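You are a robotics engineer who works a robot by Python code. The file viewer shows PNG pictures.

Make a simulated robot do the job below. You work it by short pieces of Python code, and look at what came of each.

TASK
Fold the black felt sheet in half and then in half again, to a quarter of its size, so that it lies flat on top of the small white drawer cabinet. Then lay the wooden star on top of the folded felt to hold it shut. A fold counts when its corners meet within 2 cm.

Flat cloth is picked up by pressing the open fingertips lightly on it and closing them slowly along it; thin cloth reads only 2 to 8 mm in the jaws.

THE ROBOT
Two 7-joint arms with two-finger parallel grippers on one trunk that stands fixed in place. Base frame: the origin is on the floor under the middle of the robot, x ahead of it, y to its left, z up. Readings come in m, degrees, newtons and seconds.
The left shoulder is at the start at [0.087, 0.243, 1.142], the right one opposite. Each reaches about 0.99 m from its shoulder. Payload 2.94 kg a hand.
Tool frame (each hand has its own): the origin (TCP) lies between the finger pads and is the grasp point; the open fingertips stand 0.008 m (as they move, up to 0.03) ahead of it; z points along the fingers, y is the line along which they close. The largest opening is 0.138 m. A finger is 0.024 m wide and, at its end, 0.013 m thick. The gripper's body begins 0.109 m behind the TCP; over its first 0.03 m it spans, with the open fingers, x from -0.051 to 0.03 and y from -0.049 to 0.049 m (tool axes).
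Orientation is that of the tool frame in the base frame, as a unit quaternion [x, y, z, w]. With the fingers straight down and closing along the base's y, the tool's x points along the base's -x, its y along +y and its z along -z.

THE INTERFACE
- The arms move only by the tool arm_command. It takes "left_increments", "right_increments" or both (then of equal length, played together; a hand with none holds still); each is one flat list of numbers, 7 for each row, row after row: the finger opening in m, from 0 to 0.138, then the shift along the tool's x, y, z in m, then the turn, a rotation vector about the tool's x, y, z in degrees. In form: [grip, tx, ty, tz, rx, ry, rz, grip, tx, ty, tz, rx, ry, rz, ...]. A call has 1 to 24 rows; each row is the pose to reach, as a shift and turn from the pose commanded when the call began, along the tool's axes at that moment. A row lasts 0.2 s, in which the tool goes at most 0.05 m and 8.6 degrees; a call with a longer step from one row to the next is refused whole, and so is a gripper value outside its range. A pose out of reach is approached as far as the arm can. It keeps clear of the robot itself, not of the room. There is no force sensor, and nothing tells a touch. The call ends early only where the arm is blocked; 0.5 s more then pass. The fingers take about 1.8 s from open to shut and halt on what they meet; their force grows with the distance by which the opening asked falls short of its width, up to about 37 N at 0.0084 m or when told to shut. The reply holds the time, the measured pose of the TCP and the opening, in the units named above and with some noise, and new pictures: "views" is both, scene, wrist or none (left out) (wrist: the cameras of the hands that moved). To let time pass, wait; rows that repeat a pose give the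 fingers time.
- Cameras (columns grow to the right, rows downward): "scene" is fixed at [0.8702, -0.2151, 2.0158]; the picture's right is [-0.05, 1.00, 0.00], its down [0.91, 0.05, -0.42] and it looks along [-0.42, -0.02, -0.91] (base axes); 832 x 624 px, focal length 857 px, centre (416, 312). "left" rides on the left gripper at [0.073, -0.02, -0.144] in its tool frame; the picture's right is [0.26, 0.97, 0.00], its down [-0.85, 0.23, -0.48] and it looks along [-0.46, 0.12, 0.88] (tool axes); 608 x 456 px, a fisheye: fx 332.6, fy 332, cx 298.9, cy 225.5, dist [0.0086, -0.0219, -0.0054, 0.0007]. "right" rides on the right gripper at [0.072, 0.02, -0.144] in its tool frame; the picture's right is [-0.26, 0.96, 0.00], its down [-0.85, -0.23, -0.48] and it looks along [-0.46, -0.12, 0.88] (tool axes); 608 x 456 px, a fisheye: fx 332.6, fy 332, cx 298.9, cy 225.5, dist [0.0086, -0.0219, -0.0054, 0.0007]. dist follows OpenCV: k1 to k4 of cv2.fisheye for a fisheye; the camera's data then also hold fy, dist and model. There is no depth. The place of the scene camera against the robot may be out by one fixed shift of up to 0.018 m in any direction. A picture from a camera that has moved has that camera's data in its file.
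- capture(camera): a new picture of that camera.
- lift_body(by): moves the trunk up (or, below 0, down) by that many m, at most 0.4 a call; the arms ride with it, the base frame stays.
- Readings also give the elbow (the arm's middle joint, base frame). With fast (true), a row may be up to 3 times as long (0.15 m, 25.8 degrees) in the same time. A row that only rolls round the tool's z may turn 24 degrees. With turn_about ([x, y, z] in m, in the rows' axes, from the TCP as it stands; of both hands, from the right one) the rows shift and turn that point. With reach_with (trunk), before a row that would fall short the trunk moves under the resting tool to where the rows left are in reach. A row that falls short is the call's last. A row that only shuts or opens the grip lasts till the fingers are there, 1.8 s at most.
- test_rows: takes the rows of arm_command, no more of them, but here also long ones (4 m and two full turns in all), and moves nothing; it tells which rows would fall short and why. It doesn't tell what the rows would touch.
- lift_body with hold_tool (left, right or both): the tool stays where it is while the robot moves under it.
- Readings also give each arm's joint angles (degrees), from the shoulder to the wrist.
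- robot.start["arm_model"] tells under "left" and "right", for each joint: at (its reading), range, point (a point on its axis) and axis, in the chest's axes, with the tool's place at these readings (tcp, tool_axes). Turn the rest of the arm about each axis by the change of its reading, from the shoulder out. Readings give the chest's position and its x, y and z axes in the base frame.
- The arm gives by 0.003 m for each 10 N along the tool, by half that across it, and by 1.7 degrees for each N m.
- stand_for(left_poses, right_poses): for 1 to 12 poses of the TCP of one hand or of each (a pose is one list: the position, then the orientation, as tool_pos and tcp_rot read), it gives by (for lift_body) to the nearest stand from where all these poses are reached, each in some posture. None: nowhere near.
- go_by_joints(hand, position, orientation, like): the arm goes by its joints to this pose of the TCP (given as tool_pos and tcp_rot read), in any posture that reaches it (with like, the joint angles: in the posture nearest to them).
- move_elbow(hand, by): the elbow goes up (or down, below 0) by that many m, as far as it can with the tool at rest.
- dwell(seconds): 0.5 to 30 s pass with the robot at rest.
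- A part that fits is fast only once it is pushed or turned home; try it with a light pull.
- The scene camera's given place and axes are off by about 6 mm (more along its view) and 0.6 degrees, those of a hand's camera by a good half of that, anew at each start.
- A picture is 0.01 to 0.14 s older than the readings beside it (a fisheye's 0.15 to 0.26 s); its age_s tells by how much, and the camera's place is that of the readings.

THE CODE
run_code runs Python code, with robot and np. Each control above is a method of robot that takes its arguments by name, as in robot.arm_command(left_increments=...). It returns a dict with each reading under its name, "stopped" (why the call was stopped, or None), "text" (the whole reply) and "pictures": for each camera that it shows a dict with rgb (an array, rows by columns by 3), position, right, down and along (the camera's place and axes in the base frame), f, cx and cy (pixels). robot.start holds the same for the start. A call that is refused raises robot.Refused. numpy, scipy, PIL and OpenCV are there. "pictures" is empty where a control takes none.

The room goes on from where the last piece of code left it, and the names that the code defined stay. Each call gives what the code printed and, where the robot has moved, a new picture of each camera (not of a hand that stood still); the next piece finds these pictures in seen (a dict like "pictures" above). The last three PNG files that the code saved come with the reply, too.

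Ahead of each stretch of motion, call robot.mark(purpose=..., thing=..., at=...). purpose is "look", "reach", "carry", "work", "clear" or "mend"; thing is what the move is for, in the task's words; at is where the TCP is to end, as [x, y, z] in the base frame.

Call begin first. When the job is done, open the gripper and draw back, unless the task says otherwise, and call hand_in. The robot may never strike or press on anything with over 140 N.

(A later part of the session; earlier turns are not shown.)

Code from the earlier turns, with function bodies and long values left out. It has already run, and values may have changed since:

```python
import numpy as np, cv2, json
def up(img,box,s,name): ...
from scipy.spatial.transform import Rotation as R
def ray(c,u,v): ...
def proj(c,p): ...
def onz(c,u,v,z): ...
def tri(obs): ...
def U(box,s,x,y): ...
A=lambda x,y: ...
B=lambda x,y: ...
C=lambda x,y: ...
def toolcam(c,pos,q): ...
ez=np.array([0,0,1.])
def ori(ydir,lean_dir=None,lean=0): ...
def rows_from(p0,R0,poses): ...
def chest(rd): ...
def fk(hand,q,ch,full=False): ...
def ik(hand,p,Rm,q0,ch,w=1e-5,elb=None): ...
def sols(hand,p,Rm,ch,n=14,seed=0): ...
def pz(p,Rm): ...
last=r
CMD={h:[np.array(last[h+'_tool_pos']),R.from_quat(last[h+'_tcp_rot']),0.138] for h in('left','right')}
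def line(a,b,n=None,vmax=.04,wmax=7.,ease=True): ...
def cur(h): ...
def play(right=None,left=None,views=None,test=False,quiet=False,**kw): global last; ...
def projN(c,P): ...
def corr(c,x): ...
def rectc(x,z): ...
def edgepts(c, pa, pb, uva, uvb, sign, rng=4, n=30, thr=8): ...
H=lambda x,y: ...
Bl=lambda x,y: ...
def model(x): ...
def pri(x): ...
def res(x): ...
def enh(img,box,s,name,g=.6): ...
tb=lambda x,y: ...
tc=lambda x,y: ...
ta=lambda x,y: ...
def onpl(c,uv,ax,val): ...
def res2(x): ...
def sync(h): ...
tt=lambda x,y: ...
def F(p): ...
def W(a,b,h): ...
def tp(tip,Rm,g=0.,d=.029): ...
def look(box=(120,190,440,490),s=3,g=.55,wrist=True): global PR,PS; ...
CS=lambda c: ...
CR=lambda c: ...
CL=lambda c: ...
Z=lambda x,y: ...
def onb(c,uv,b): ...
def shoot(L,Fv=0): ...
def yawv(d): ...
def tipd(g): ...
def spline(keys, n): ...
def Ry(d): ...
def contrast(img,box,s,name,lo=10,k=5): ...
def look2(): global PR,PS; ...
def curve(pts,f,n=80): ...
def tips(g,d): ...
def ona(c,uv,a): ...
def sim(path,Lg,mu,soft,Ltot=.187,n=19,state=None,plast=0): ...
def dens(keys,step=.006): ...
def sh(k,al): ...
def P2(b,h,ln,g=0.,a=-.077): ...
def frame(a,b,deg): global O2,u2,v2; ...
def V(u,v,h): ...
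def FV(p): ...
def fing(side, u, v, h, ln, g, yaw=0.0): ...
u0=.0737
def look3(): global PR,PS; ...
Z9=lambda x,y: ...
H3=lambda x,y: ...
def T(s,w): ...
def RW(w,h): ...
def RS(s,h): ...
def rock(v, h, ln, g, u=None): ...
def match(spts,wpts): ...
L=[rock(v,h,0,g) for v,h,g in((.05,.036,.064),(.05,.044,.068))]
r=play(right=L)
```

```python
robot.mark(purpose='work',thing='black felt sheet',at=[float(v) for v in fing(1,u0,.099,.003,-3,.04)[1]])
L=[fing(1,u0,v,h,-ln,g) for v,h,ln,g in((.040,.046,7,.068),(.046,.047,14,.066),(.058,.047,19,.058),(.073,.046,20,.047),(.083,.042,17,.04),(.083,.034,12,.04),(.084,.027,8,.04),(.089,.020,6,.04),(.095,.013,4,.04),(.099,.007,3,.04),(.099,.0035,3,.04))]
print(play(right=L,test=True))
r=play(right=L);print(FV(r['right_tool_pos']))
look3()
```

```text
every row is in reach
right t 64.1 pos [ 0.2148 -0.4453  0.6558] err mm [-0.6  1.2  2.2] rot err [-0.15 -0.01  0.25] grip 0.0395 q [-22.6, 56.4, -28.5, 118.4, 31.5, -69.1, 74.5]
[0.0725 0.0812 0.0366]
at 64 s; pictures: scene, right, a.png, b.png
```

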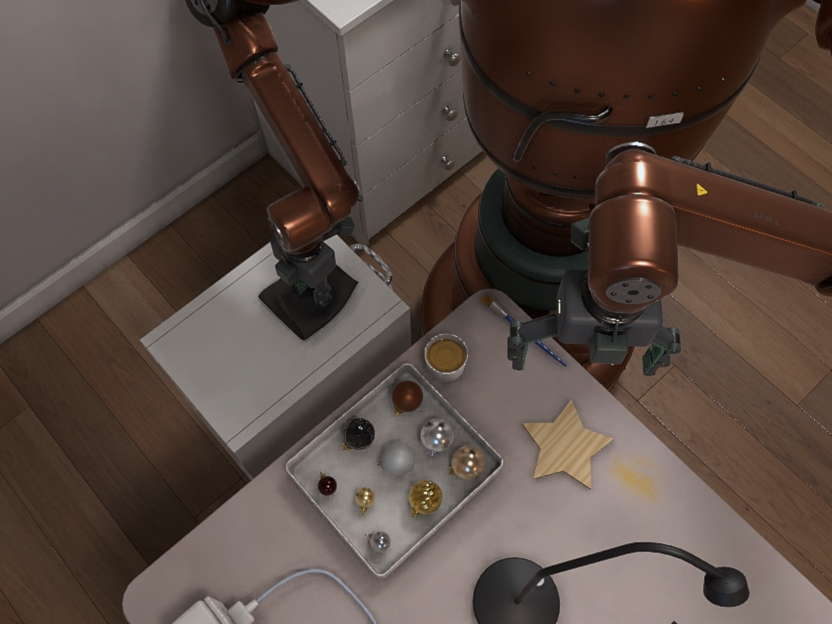

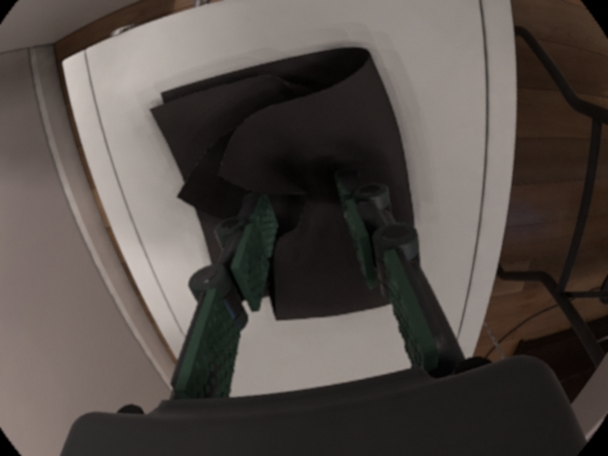

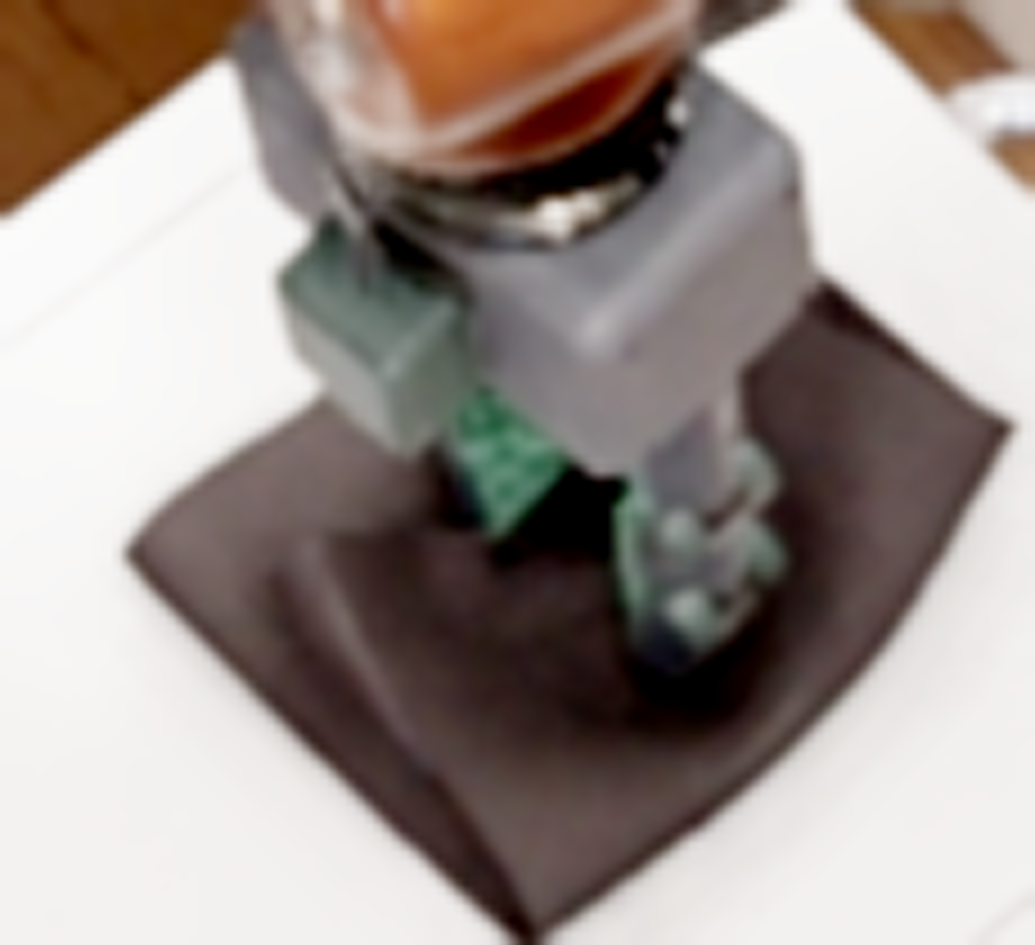

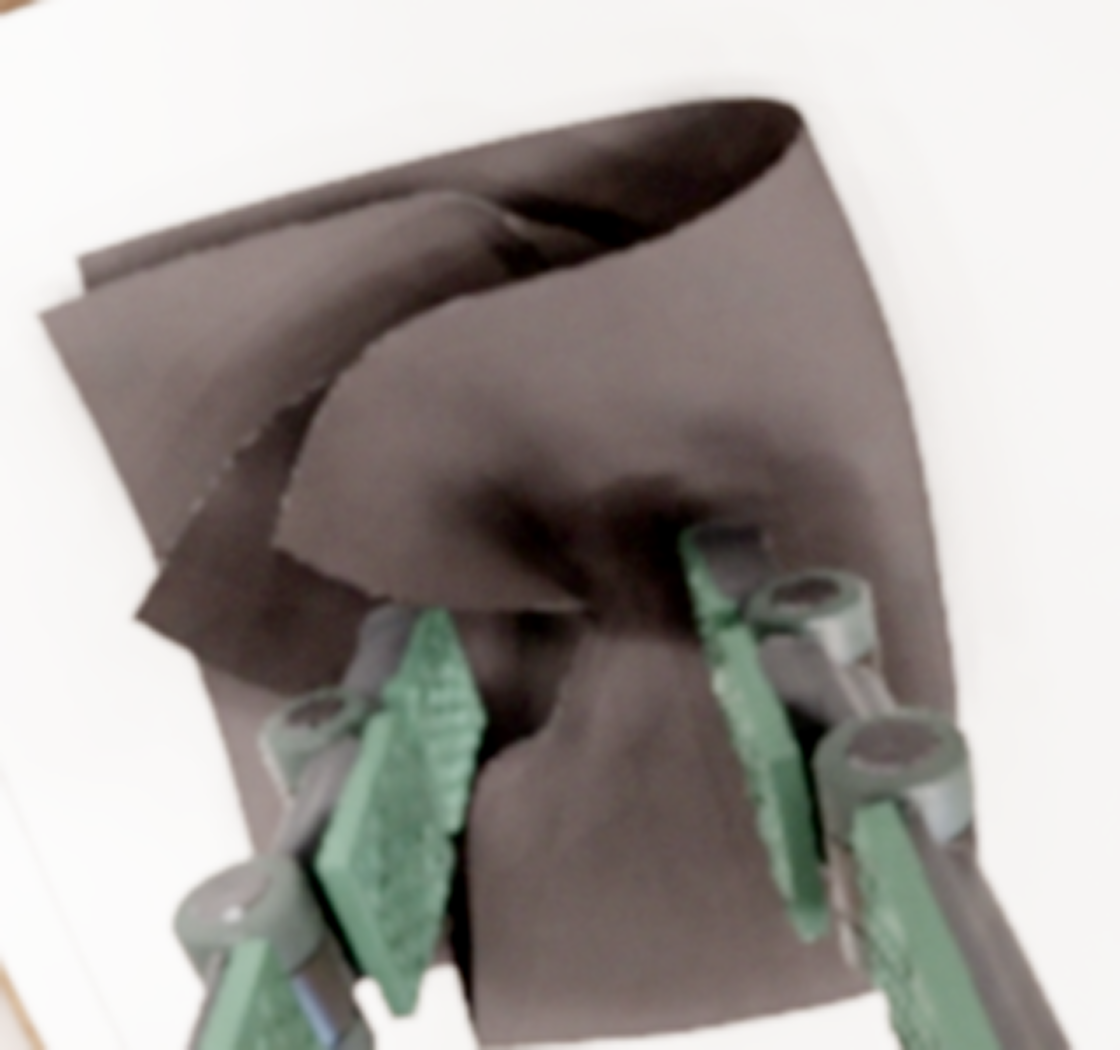

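```python
PSq,PRq=PS,PR
print('base outer',RW((76,256),.001),'near edge',RW((400,165),.001),RW((620,112),.001),'spine base',RS((124,552),.006))
print('base inner',[RW((38,313),h) for h in(.004,.01)])
print('flap inner',[RW((135,616),h) for h in(.02,.035,.05)])
print('flap outer',[RW((275,545),h) for h in(.035,.05,.065)])
print('spine flap corner',T((305,537),(478,1045)))
print('apex near',T((1015,425),(803,118)),'apex spine',RS((528,950),.012),'mid',RS((820,725),.012),RW((930,500),.012))
print('lip',[RW(w,.018) for w in[(590,610),(570,670),(550,735),(487,765)]])
Rt=R.from_quat(last['right_tcp_rot']);pt=np.array(last['right_tool_pos'])
for y in(-.033,-.02,.02,.033): print(FV(pt+Rt.apply([0,y,.03])))
contrast(PR['rgb'],(160,120,400,330),5,'b.png',lo=8,k=8)
enh(PS['rgb'],(220,220,390,380),6,'a.png',.4)
```

```text
base outer [-0.0086  0.0172  0.001 ] near edge [-0.0048  0.0723  0.001 ] [-0.0039  0.1057  0.001 ] spine base [0.1377 0.0024 0.006 ]
base inner [array([-0.0021,  0.0087,  0.004 ]), array([-0.002 ,  0.0121,  0.01  ])]
flap inner [array([0.0482, 0.0142, 0.02  ]), array([0.0437, 0.023 , 0.035 ]), array([0.0391, 0.0317, 0.05  ])]
flap outer [array([0.0391, 0.0475, 0.035 ]), array([0.035 , 0.0537, 0.05  ]), array([0.0309, 0.0599, 0.065 ])]
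spine flap corner (array([0.1217, 0.0502, 0.0479]), 0.0028)
apex near (array([0.0036, 0.1273, 0.0246]), 0.0015) apex spine [0.1481 0.1275 0.012 ] mid [0.0753 0.1376 0.012 ] [0.0617 0.1376 0.012 ]
lip [array([0.0655, 0.0839, 0.018 ]), array([0.0745, 0.0784, 0.018 ]), array([0.0849, 0.0724, 0.018 ]), array([0.088 , 0.0611, 0.018 ])]
[0.0727 0.0466 0.0085]
[0.0727 0.0596 0.0078]
[0.0725 0.0995 0.0056]
[0.0724 0.1125 0.0049]
at 64 s; pictures: b.png, a.png
```

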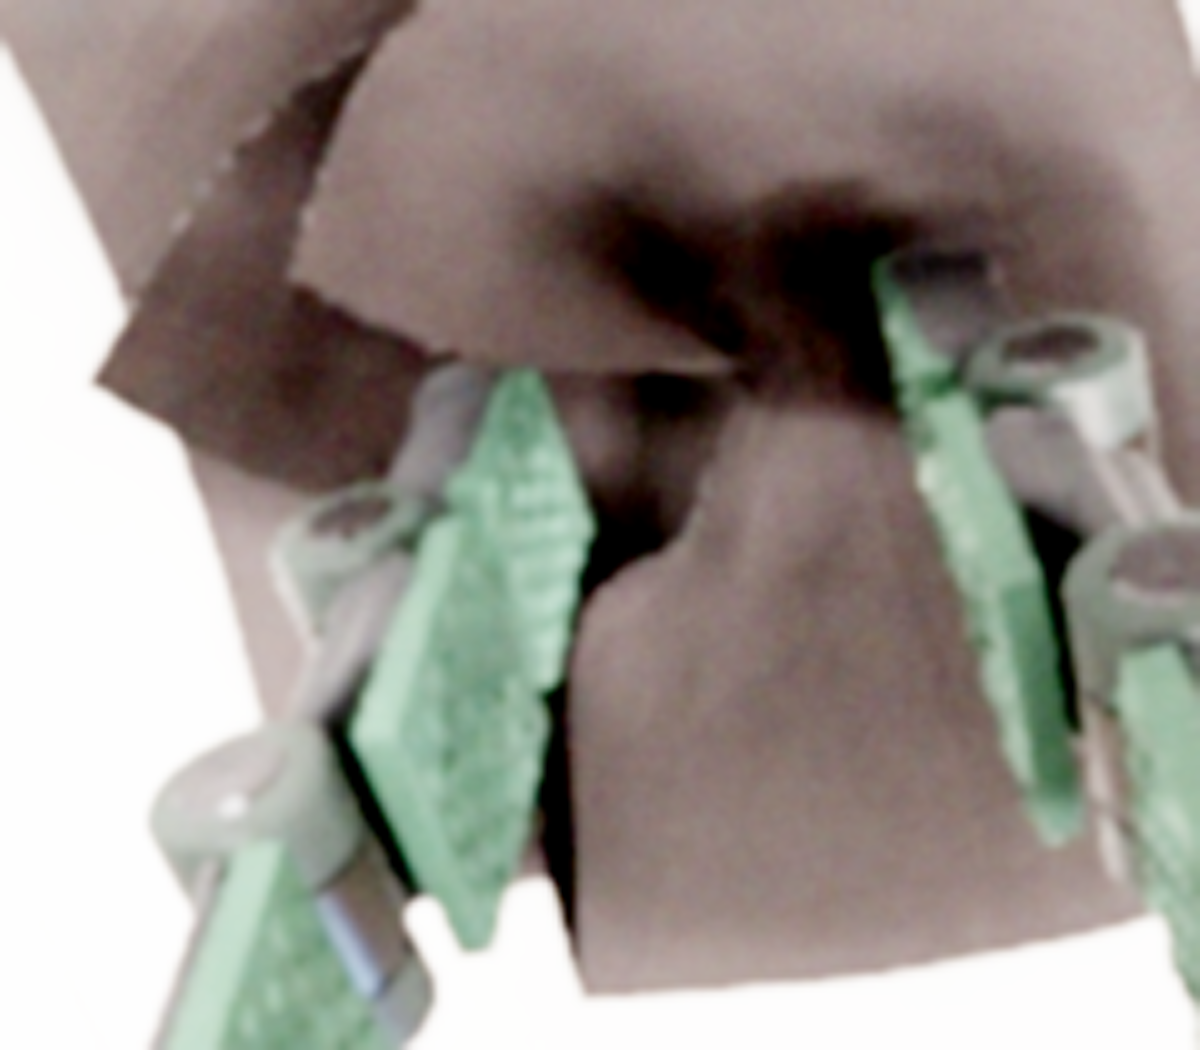

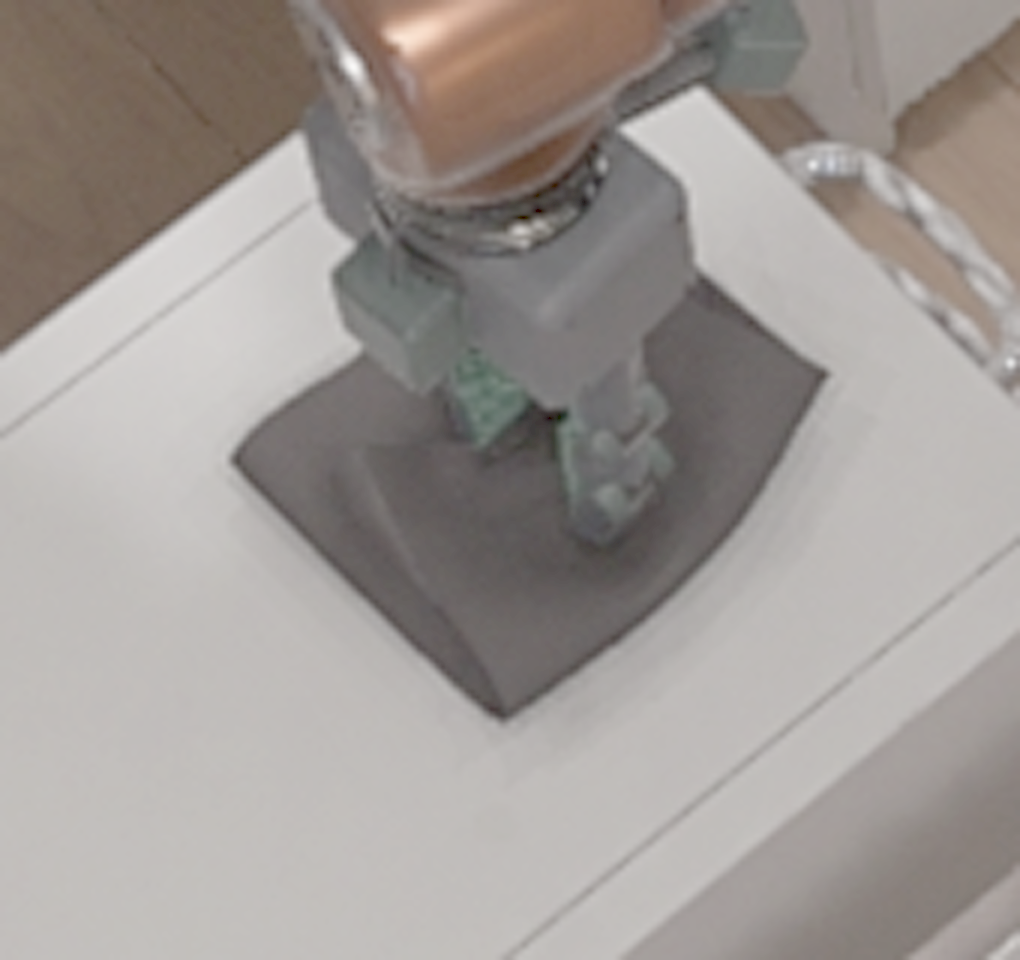

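```python
oldO=F(V(-.0086,.0172,0));frame(oldO[0],oldO[1],2.5);print(oldO)
u0=.0744
robot.mark(purpose='mend',thing='black felt sheet',at=[float(v) for v in fing(1,u0,.028,.022,-12,.04)[1]])
L=[fing(1,u0,v,h,-ln,.04,y) for v,h,ln,y in((.088,.010,7,4.5),(.086,.017,12,4),(.080,.022,15,3),(.070,.024,16,2),(.058,.024,16,1),(.046,.024,16,0),(.036,.023,16,0),(.030,.022,16,0))]
print(FV(CMD['right'][0]),FV(L[0][1]))
r=play(right=L);print(FV(r['right_tool_pos']))
look3()
```

```text
[-0.1566 -0.065   0.    ]
[0.0771 0.0697 0.0344] [0.0757 0.0718 0.0421]
right t 66.0 pos [ 0.177  -0.4847  0.6759] err mm [-2.1 -2.8  0.5] rot err [-0.    0.08  0.3 ] grip 0.0397 q [-21.9, 58.2, -29.6, 119.9, 30.5, -82.1, 81.2]
[0.0748 0.0155 0.0567]
at 66 s; pictures: scene, right, a.png, b.png
```

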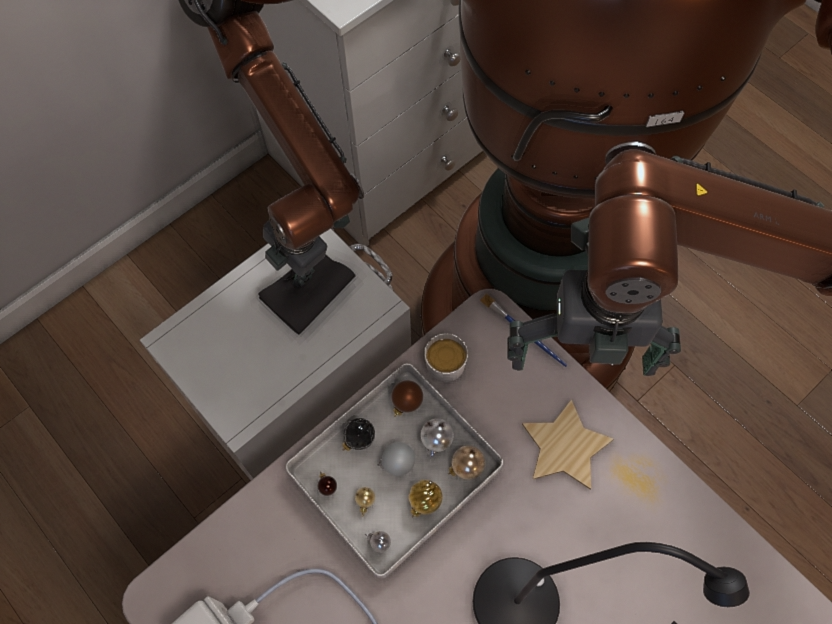

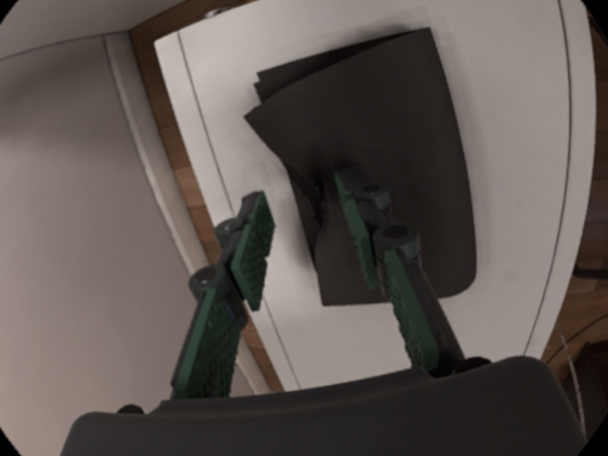

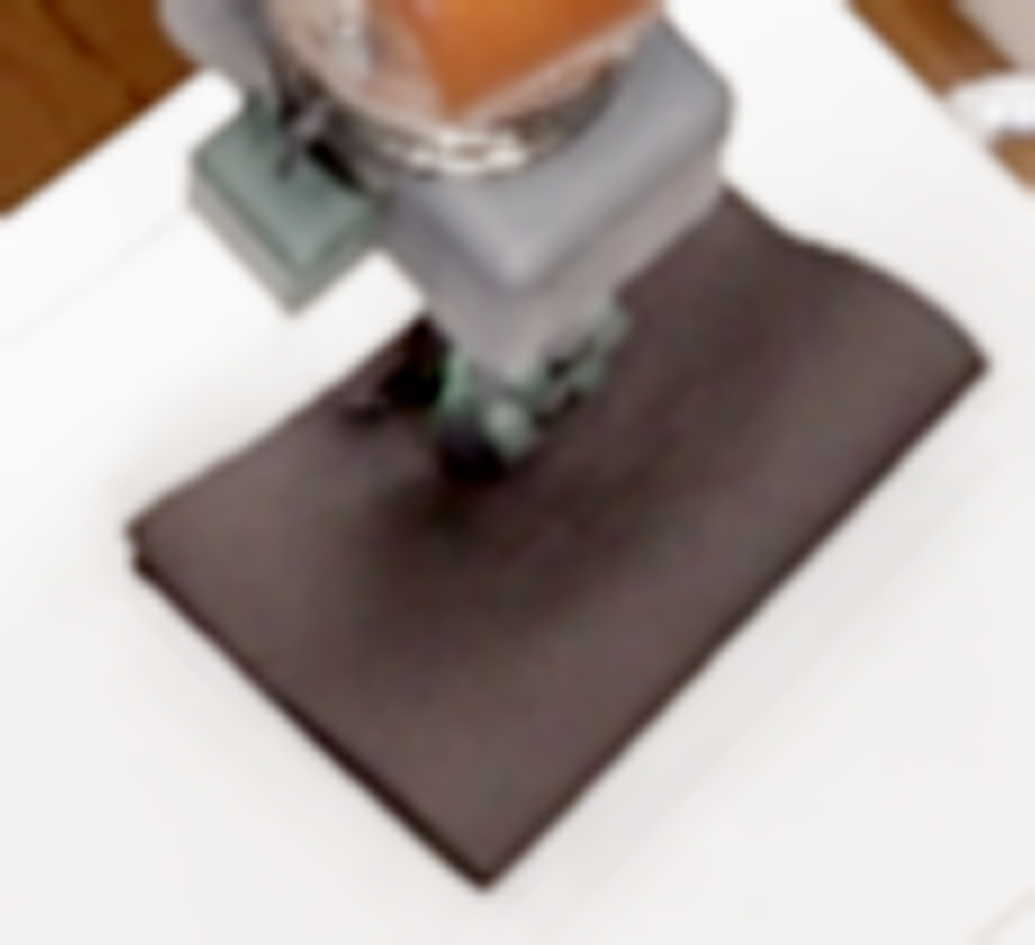

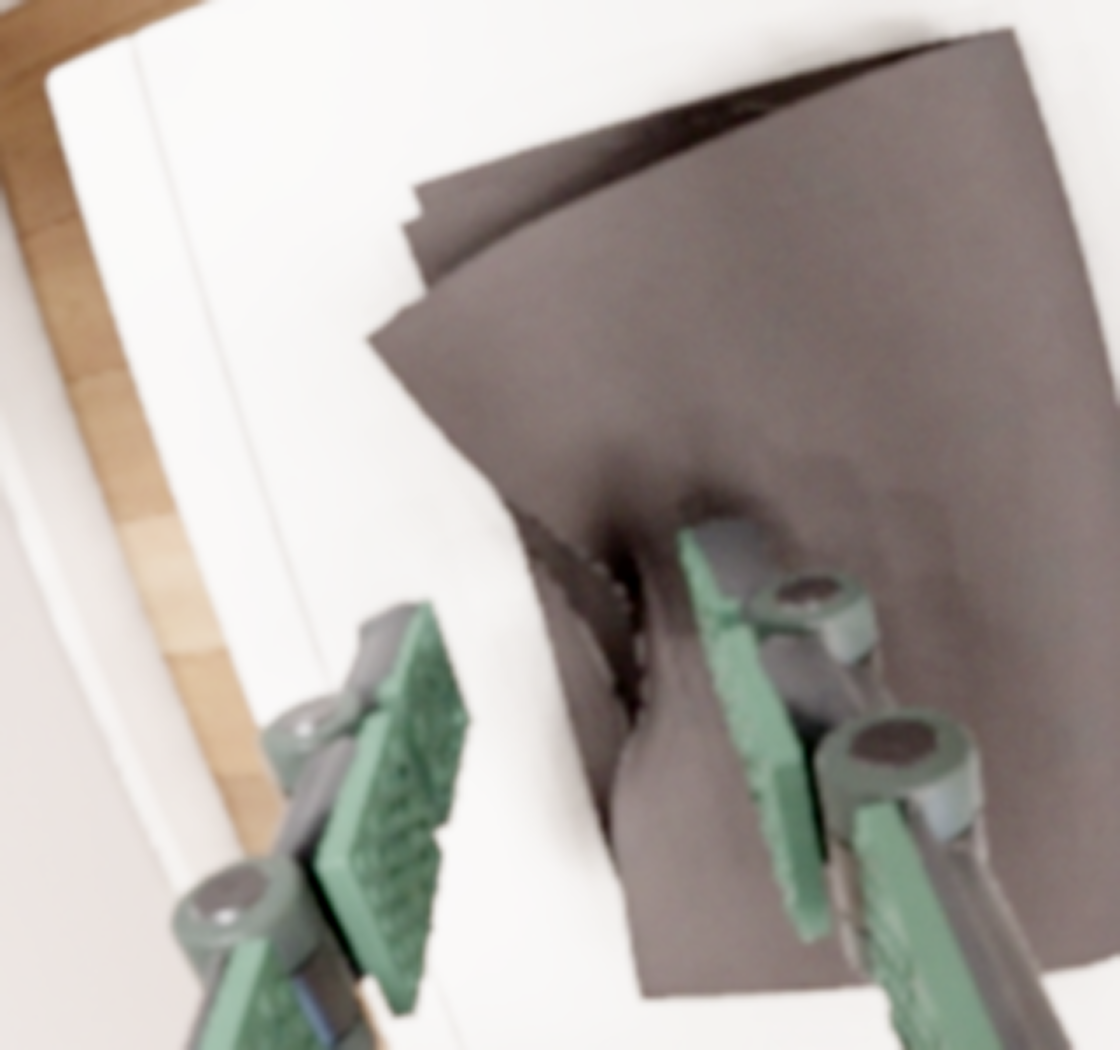

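```python
PSr,PRr=PS,PR
print('base outer',RW((413,187),.001),'near edge',RW((700,102),.001),'right edge',RW((560,680),.002),'spine base',RS((132,565),.006))
print('base inner',[RW((401,226),h) for h in(.004,.01)])
print('flap outer',[RW((366,340),h) for h in(.02,.03,.04)])
print('spine flap corner',T((125,530),(641,998)))
print('apex near',T((990,365),(1013,28)),'apex spine',RS((486,893),.012),'mid',RS((735,630),.012))
print('lip',[RW(w,.025) for w in[(570,555),(625,590),(642,660),(620,760)]])
print('near edge');match([(800,235),(860,258),(920,292),(965,335)],[(366,340),(480,255),(600,188),(750,118),(900,58),(1013,28)])
```

```text
base outer [ 0.0009 -0.0078  0.001 ] near edge [-0.001   0.0432  0.001 ] right edge [ 0.0974 -0.0069  0.002 ] spine base [0.1478 0.0001 0.006 ]
base inner [array([ 0.0069, -0.0107,  0.004 ]), array([ 0.0067, -0.0079,  0.01  ])]
flap outer [array([ 0.0229, -0.0152,  0.02  ]), array([ 0.0217, -0.0099,  0.03  ]), array([ 0.0205, -0.0046,  0.04  ])]
spine flap corner (array([0.1492, 0.0065, 0.0354]), 0.0011)
apex near (array([-0.0039,  0.0923,  0.0143]), 0.0002) apex spine [0.1454 0.1073 0.012 ] mid [0.0722 0.0991 0.012 ]
lip [array([0.0636, 0.0108, 0.025 ]), array([0.0708, 0.0183, 0.025 ]), array([0.0836, 0.0182, 0.025 ]), array([0.1025, 0.0097, 0.025 ])]
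near edge
   (800, 235) [0.0048 0.0451 0.0187] 0.0001
   (860, 258) [0.0015 0.0601 0.0245] 0.0
   (920, 292) [-0.0015  0.0752  0.0262] 0.0001
   (965, 335) [-0.0033  0.0857  0.0191] 0.0001
at 66 s; pictures: none, as the robot has not moved
```

```python
L=[fing(1,u,v,h,-ln,.04,y) for u,v,h,ln,y in((.0725,.027,.021,14,-1),(.070,.024,.021,11,-2.5),(.0695,.023,.026,7,-3),(.0695,.024,.036,3,-3),(.0695,.026,.046,0,-3),(.0695,.028,.052,0,-3))]
r=play(right=L);print(FV(r['right_tool_pos']))
look3()
```

```text
right t 67.5 pos [ 0.1674 -0.4869  0.7024] err mm [ 0.2 -1.   1.3] rot err [-0.36  0.03  0.06] grip 0.0396 q [-37.7, 63.8, -16.9, 125.2, 36.7, -61.2, 78.1]
[0.0692 0.0074 0.0832]
at 67 s; pictures: scene, right, a.png, b.png
```

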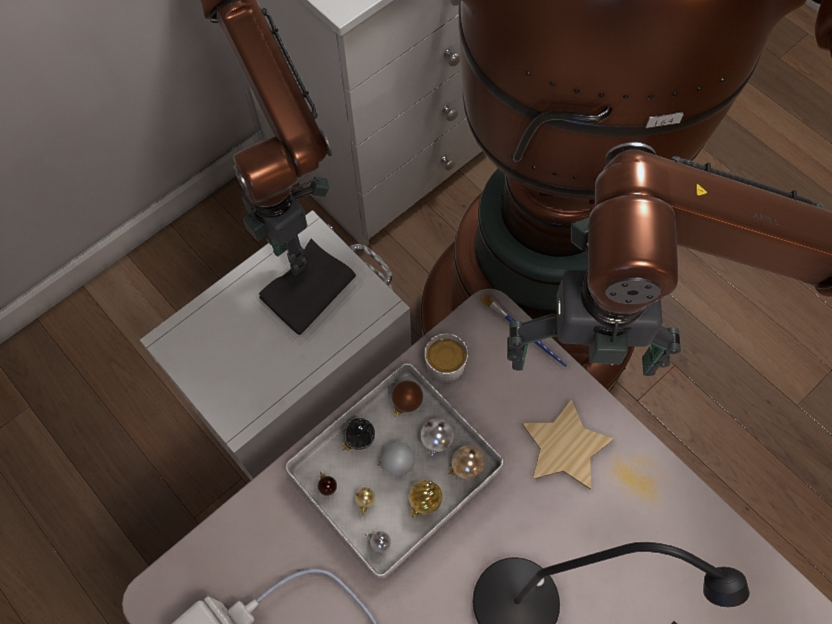

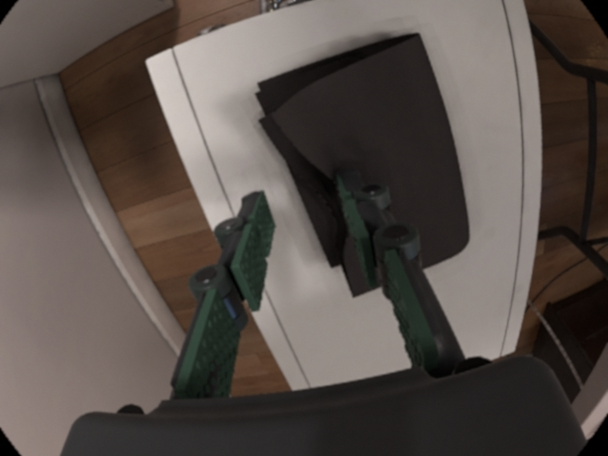

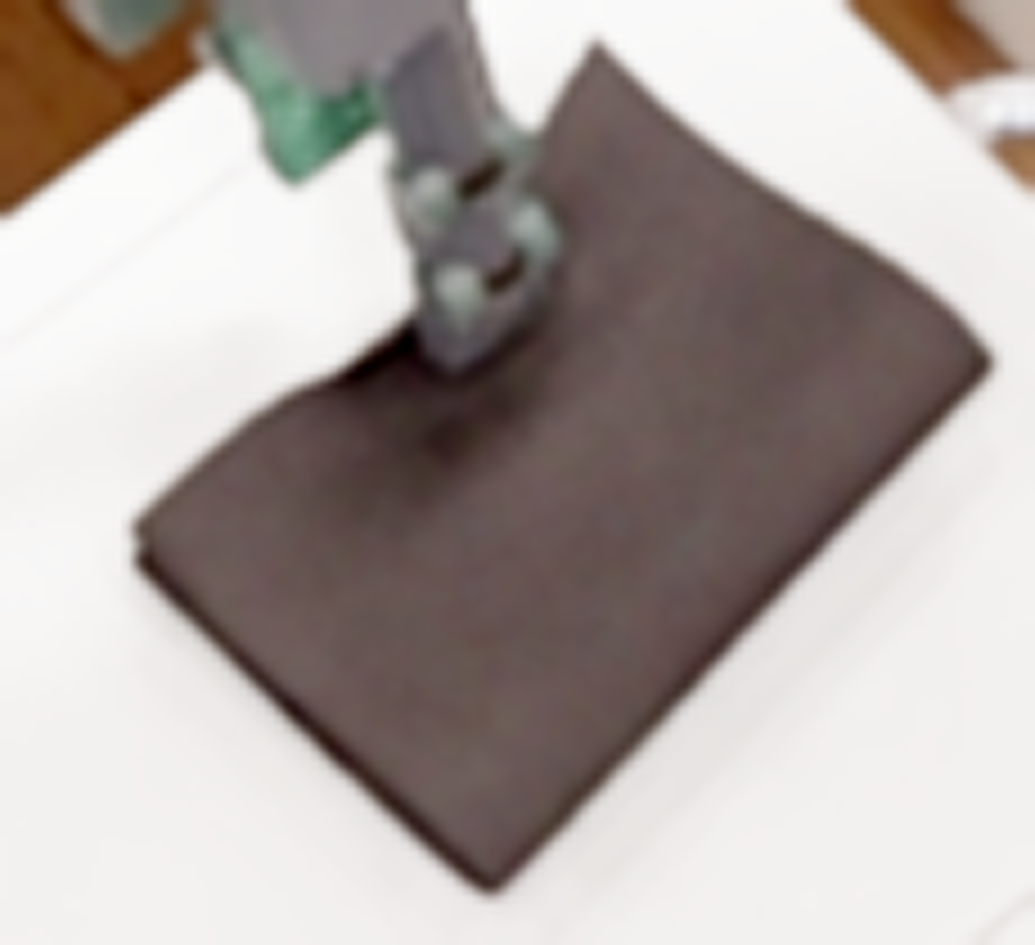

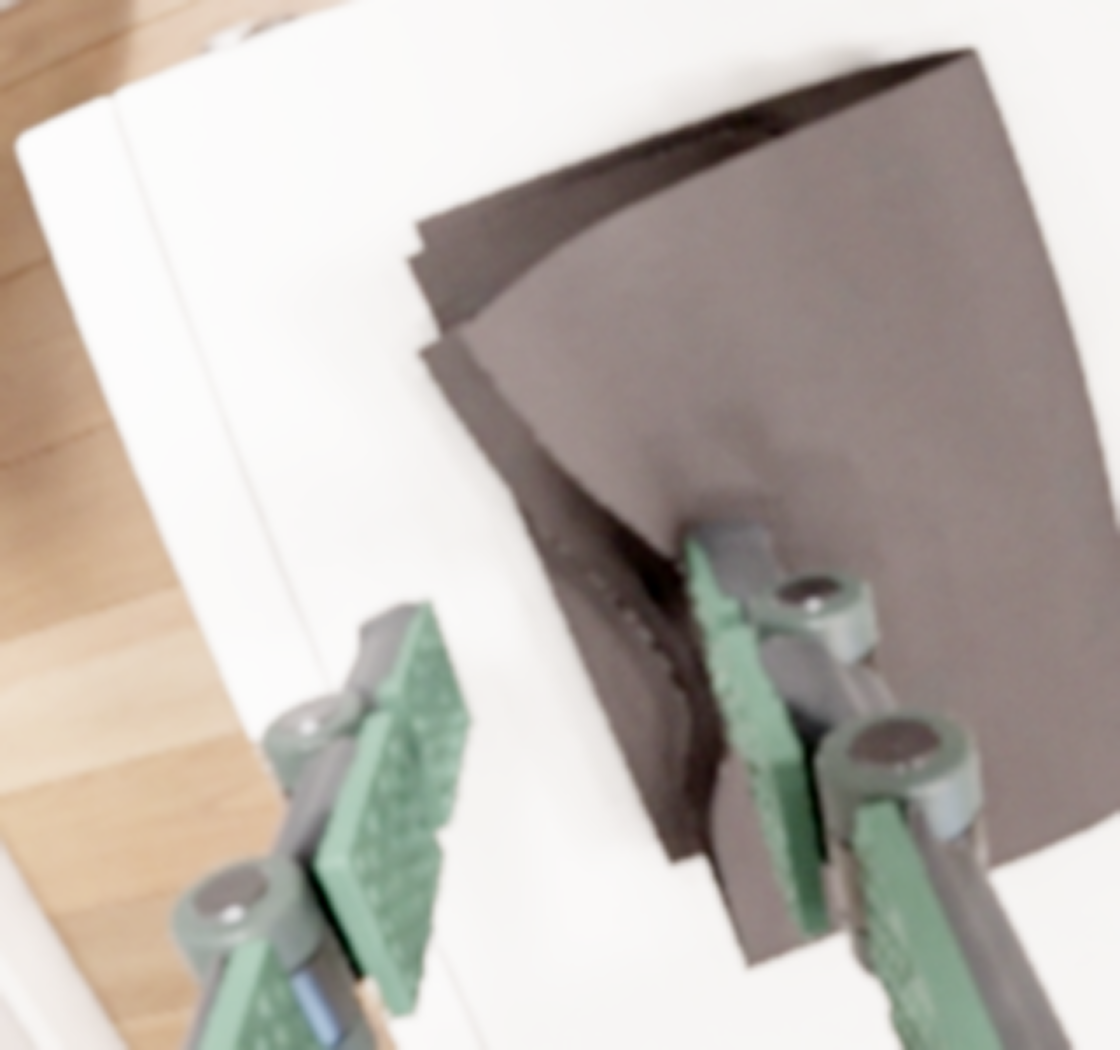

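```python
PSs,PRs=PS,PR
print('base outer',RW((416,221),.001),'near edge',RW((700,118),.001),'spine base',RW((672,862),.006),RS((135,562),.006))
print('base inner',[RW((406,259),h) for h in(.004,.01)])
print('flap inner',[RW((418,352),h) for h in(.015,.025,.035)])
print('flap outer',T((597,40),(463,330)))
print('spine flap corner',T((131,527),(750,968)))
print('apex near',T((996,362),(975,47)),'apex spine',RS((490,897),.012),'mid',RS((735,638),.012))
print('near edge');match([(640,92),(720,160),(800,212),(880,258),(960,320)],[(463,330),(530,268),(610,215),(750,148),(880,90),(975,52)])
print('right edge');match([(200,460),(260,412),(320,382),(380,368)],[(750,968),(725,900),(710,830),(722,765),(730,700)])
print('near right edge');match([(570,90),(545,135)],[(463,330),(540,435),(610,510),(680,565)])
```

```text
base outer [ 0.0005 -0.0022  0.001 ] near edge [-0.0022  0.0546  0.001 ] spine base [0.1516 0.0048 0.006 ] [0.1469 0.     0.006 ]
base inner [array([ 0.0068, -0.006 ,  0.004 ]), array([ 0.0065, -0.005 ,  0.01  ])]
flap inner [array([ 0.0233, -0.008 ,  0.015 ]), array([ 0.022 , -0.0062,  0.025 ]), array([ 0.0208, -0.0043,  0.035 ])]
flap outer (array([0.017 , 0.0071, 0.066 ]), 0.0016)
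spine flap corner (array([0.1506, 0.0172, 0.0511]), 0.0012)
apex near (array([-0.0022,  0.0998,  0.0299]), 0.0018) apex spine [0.1454 0.1085 0.012 ] mid [0.0734 0.1004 0.012 ]
near edge
   (640, 92) [0.0147 0.0123 0.0491] 0.0001
   (720, 160) [0.0098 0.0285 0.0354] 0.0001
   (800, 212) [0.006  0.0485 0.0346] 0.0
   (880, 258) [0.0023 0.0685 0.0367] 0.0
   (960, 320) [-0.001   0.0882  0.0322] 0.0
right edge
   (200, 460) [0.1334 0.0182 0.059 ] 0.0
   (260, 412) [0.1181 0.018  0.0582] 0.0
   (320, 382) [0.1053 0.0209 0.0577] 0.0001
   (380, 368) [0.0944 0.0261 0.0559] 0.0
near right edge
   (570, 90) [0.0311 0.0139 0.0726] 0.0
   (545, 135) [0.0414 0.0182 0.0728] 0.0
at 67 s; pictures: none, as the robot has not moved
```

```python
def piv(u,v,h,yaw,tv,tu,g,side=1,sx=1):
    # pose with a back corner of finger L (side 1) or R (-1) at (u,v,h); tv,tu: tilts that make this corner the lowest
    R0_=ori(v2);tilt=R.from_rotvec(np.cross(ez,v2*tv*side-u2*tu*sx)*np.pi/180)
    Rm=R.from_rotvec(ez*np.radians(yaw))*tilt*R0_
    return (g,V(u,v,h)-Rm.apply([.011*sx,side*(g/2+.012),tipd(g)]),Rm)
def tipsV(pose):
    g,p,Rm=pose;return [FV(p+Rm.apply([0,y,tipd(g)])) for y in(g/2+.0065,-g/2-.0065)]
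pu,pv=.056,.045
A1=[piv(.058,.041,.045,-3,3,2,.04),piv(.058,.042,.035,-3,9,6,.042),piv(.057,.044,.026,-2,15,10,.046),piv(pu,pv,.02,0,20,13,.05),piv(pu,pv,.018,5,24,15,.055)]
A2=[piv(pu,pv,.018,y,24,15,.055+.017*min(1,y/100)) for y in np.arange(13,129,8.2)]
print(len(A1),len(A2))
for p in A2[::3]+[A2[-1]]: print(tipsV(p))
A3=[piv(pu,pv,.006,128,0,0,.072),piv(pu,pv,.012,160,24,15,.06),piv(pu,pv,.012,195,24,15,.05),piv(pu,pv,.006,195,0,0,.05)]
print(tipsV(A3[0]),tipsV(A3[-1]))
print(play(right=A1+A2+A3,test=True))
```

```text
5 15
[array([0.0671, 0.043 , 0.023 ]), array([ 0.0778, -0.0204,  0.0512])]
[array([0.0669, 0.0478, 0.023 ]), array([ 0.1052, -0.0085,  0.0529])]
[array([0.0647, 0.0521, 0.023 ]), array([0.1263, 0.0148, 0.0546])]
[array([0.061 , 0.0551, 0.023 ]), array([0.1363, 0.0464, 0.0562])]
[array([0.0564, 0.0562, 0.023 ]), array([0.1304, 0.0803, 0.0571])]
[array([0.0532, 0.0559, 0.023 ]), array([0.1174, 0.0999, 0.0571])]
[array([0.0536, 0.0571, 0.006 ]), array([0.1205, 0.1094, 0.006 ])] [array([0.044 , 0.0475, 0.006 ]), array([0.0276, 0.1083, 0.006 ])]
right hand would fall short: row 23, 24 (row 23: joint 6, 7 at its end (1 is at the shoulder); short by 0.002 m and 6.0 degrees; another posture of the arm reaches the last pose; with reach_with the robot looks for a place from which the rows are in reach)
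at 67 s; pictures: scene
```

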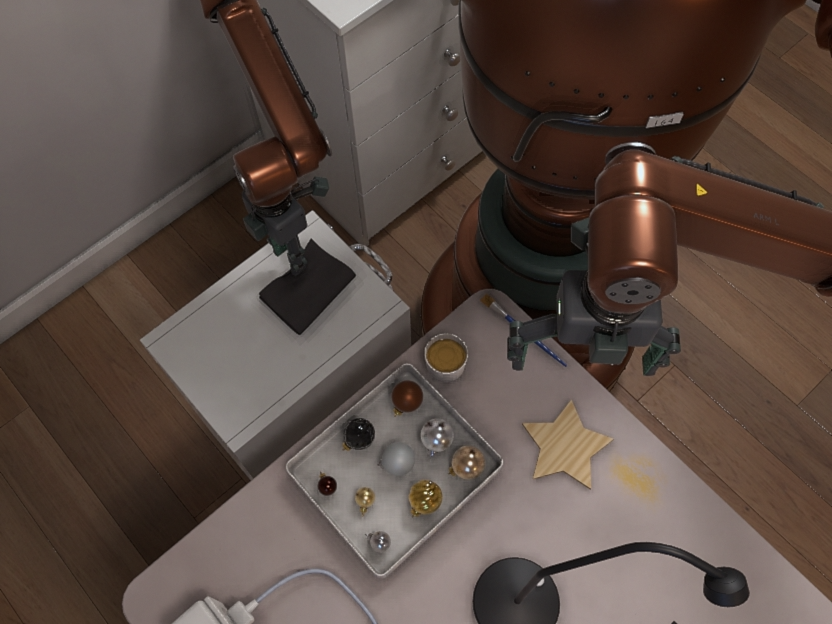

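```python
robot.mark(purpose='work',thing='black felt sheet',at=[float(v) for v in A3[0][1]])
r=play(right=A1+A2[:7]);print(FV(r['right_tool_pos']))
look3()
```

```text
right t 71.0 pos [ 0.1937 -0.4788  0.6817] err mm [-0.2 -1.5 -1. ] rot err [0.11 0.03 0.25] grip 0.0656 q [-26.3, 71.1, -52.7, 118.1, -21.7, -54.7, 65.3]
[0.0831 0.0312 0.0625]
at 71 s; pictures: scene, right, a.png, b.png
```

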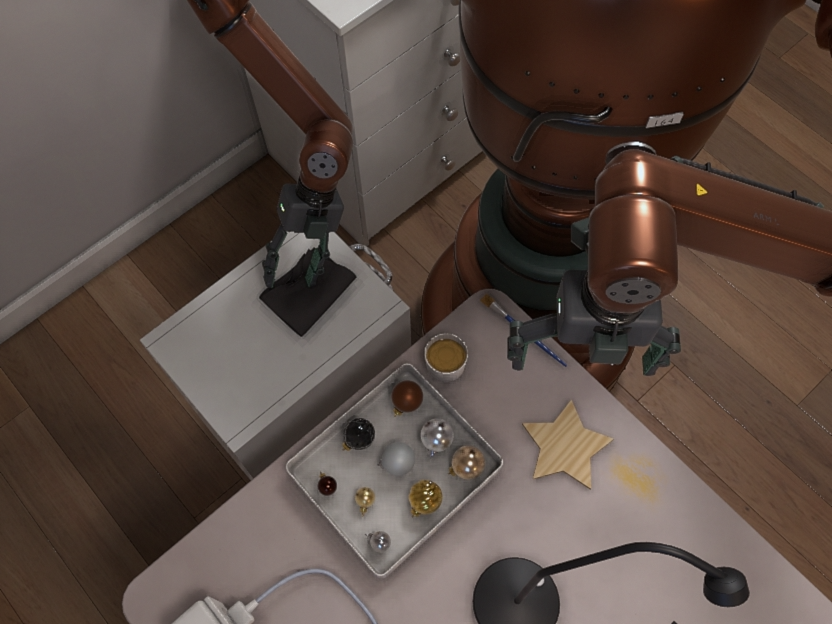

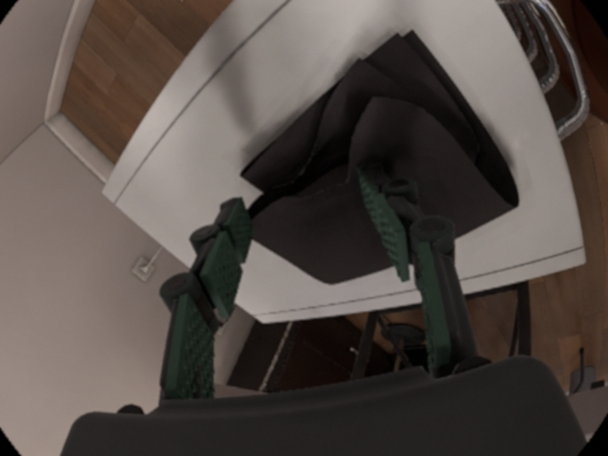

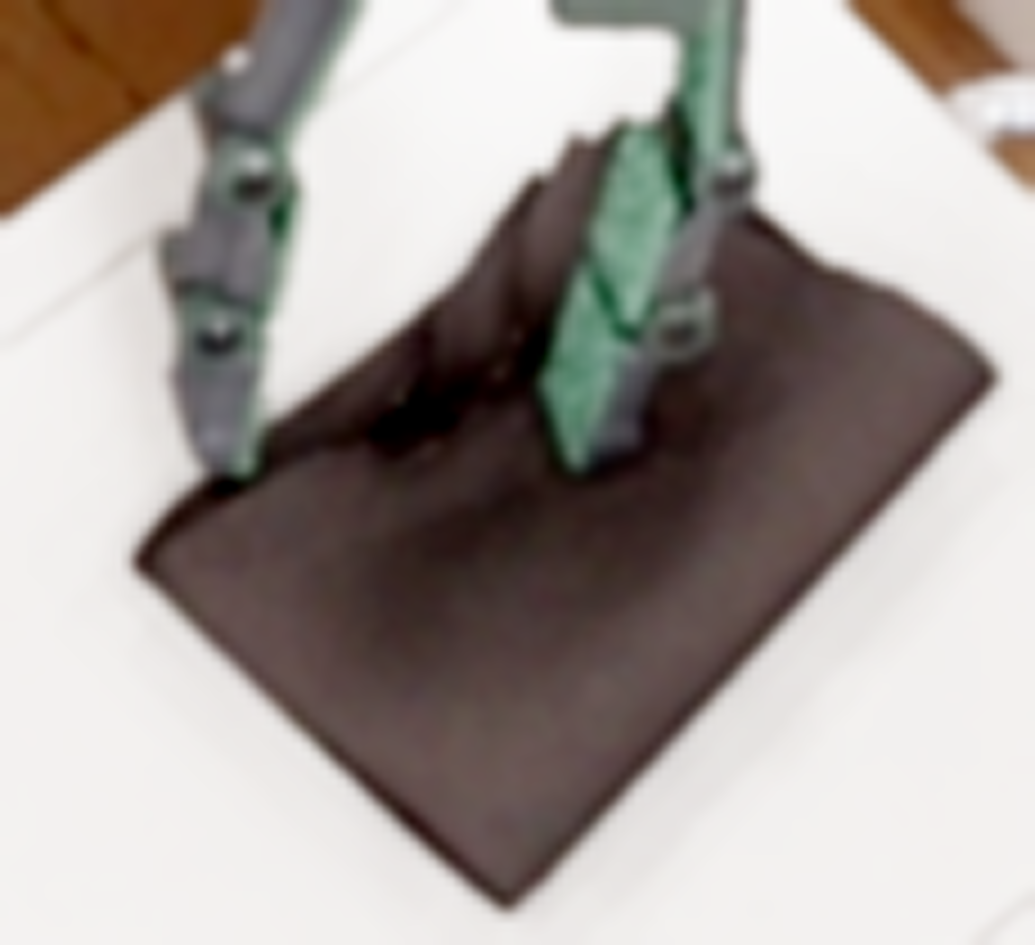

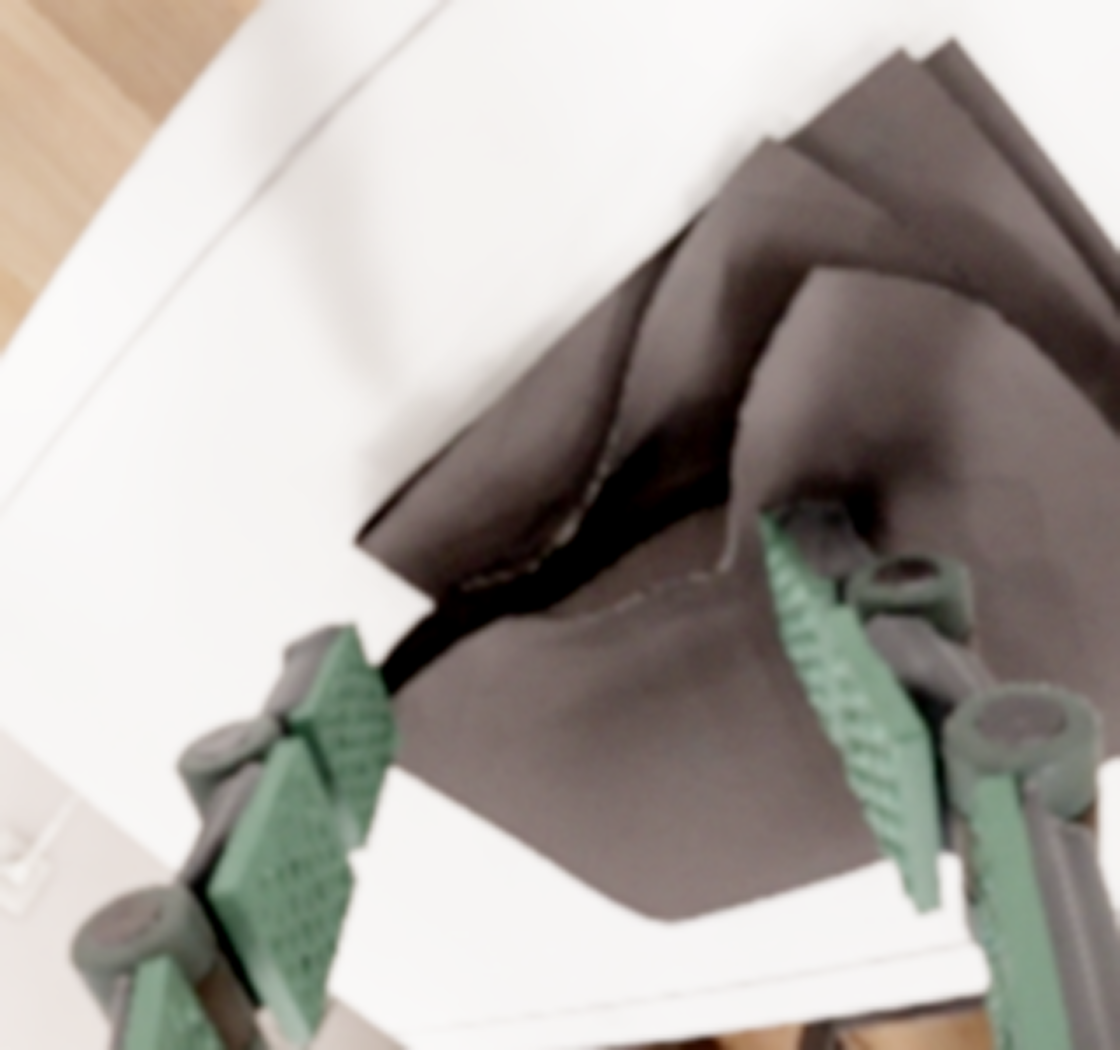

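```python
PSt,PRt=PS,PR
print('base outer',RW((952,37),.001),'spine base',RW((354,542),.006),RS((133,563),.006))
print('base inner',[RW((902,48),h) for h in(.004,.01)])
print('flap inner',T((538,175),(768,138)),[RW((768,138),h) for h in(.015,.025)])
print('flap outer',[RW((812,267),h) for h in(.035,.045,.055)],T((620,120),(812,267)))
print('spine flap',[RW((370,725),h) for h in(.035,.045)],[RS((160,555),h) for h in(.035,.045)])
print('apex near',RS((1000,377),.014),'apex spine',RS((508,912),.012),T((508,912),(672,922)),'mid',RS((750,652),.012))
print('lip',[RW(w,.03) for w in[(735,430),(727,565),(640,598),(520,618)]])
print(tipsV(cur('right')))
```

```text
base outer [ 0.0014 -0.0028  0.001 ] spine base [0.1544 0.006  0.006 ] [ 0.1473 -0.0001  0.006 ]
base inner [array([ 0.0075, -0.0058,  0.004 ]), array([ 0.0062, -0.0067,  0.01  ])]
flap inner (array([ 0.0306, -0.0074,  0.0088]), 0.0008) [array([ 0.0276, -0.0078,  0.015 ]), array([ 0.0239, -0.0092,  0.025 ])]
flap outer [array([0.0267, 0.0053, 0.035 ]), array([0.0225, 0.0026, 0.045 ]), array([ 0.0182, -0.0001,  0.055 ])] (array([0.0218, 0.0066, 0.0394]), 0.0039)
spine flap [array([0.1592, 0.0313, 0.035 ]), array([0.1447, 0.0266, 0.045 ])] [array([0.1478, 0.0167, 0.035 ]), array([0.1497, 0.0216, 0.045 ])]
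apex near [-0.0034  0.0955  0.014 ] apex spine [0.145  0.1134 0.012 ] (array([0.15  , 0.1172, 0.0272]), 0.0032) mid [0.0734 0.1048 0.012 ]
lip [array([0.054 , 0.0203, 0.03  ]), array([0.0713, 0.0387, 0.03  ]), array([0.0888, 0.0369, 0.03  ]), array([0.1118, 0.0295, 0.03  ])]
[array([0.0647, 0.0521, 0.023 ]), array([0.1263, 0.0148, 0.0546])]
at 71 s; pictures: none, as the robot has not moved
```

```python
L=[]
ys=np.linspace(62.2,123,9)[1:]
for i,y in enumerate(ys):
    t=(i+1)/8;L.append(piv(pu-.015*t,pv-.007*t,.017,y,24,15,.066+.015*t))
pu2,pv2=pu-.015,pv-.007
L+=[piv(pu2,pv2,.017,123,tv,tu,.081) for tv,tu in((19,11),(14,7))]
print(tipsV(L[-1]))
r=play(right=L);print(FV(r['right_tool_pos']))
look3()
```

```text
[array([0.0394, 0.0499, 0.0197]), array([0.1167, 0.0984, 0.0423])]
right t 74.1 pos [ 0.2122 -0.4472  0.6761] err mm [-0.3 -1.3  1. ] rot err [-0.13 -0.09  0.19] grip 0.0809 q [4.5, 86.0, -85.3, 113.6, -19.7, -24.8, 28.5]
[0.0752 0.067  0.0569]
at 74 s; pictures: scene, right, a.png, b.png
```

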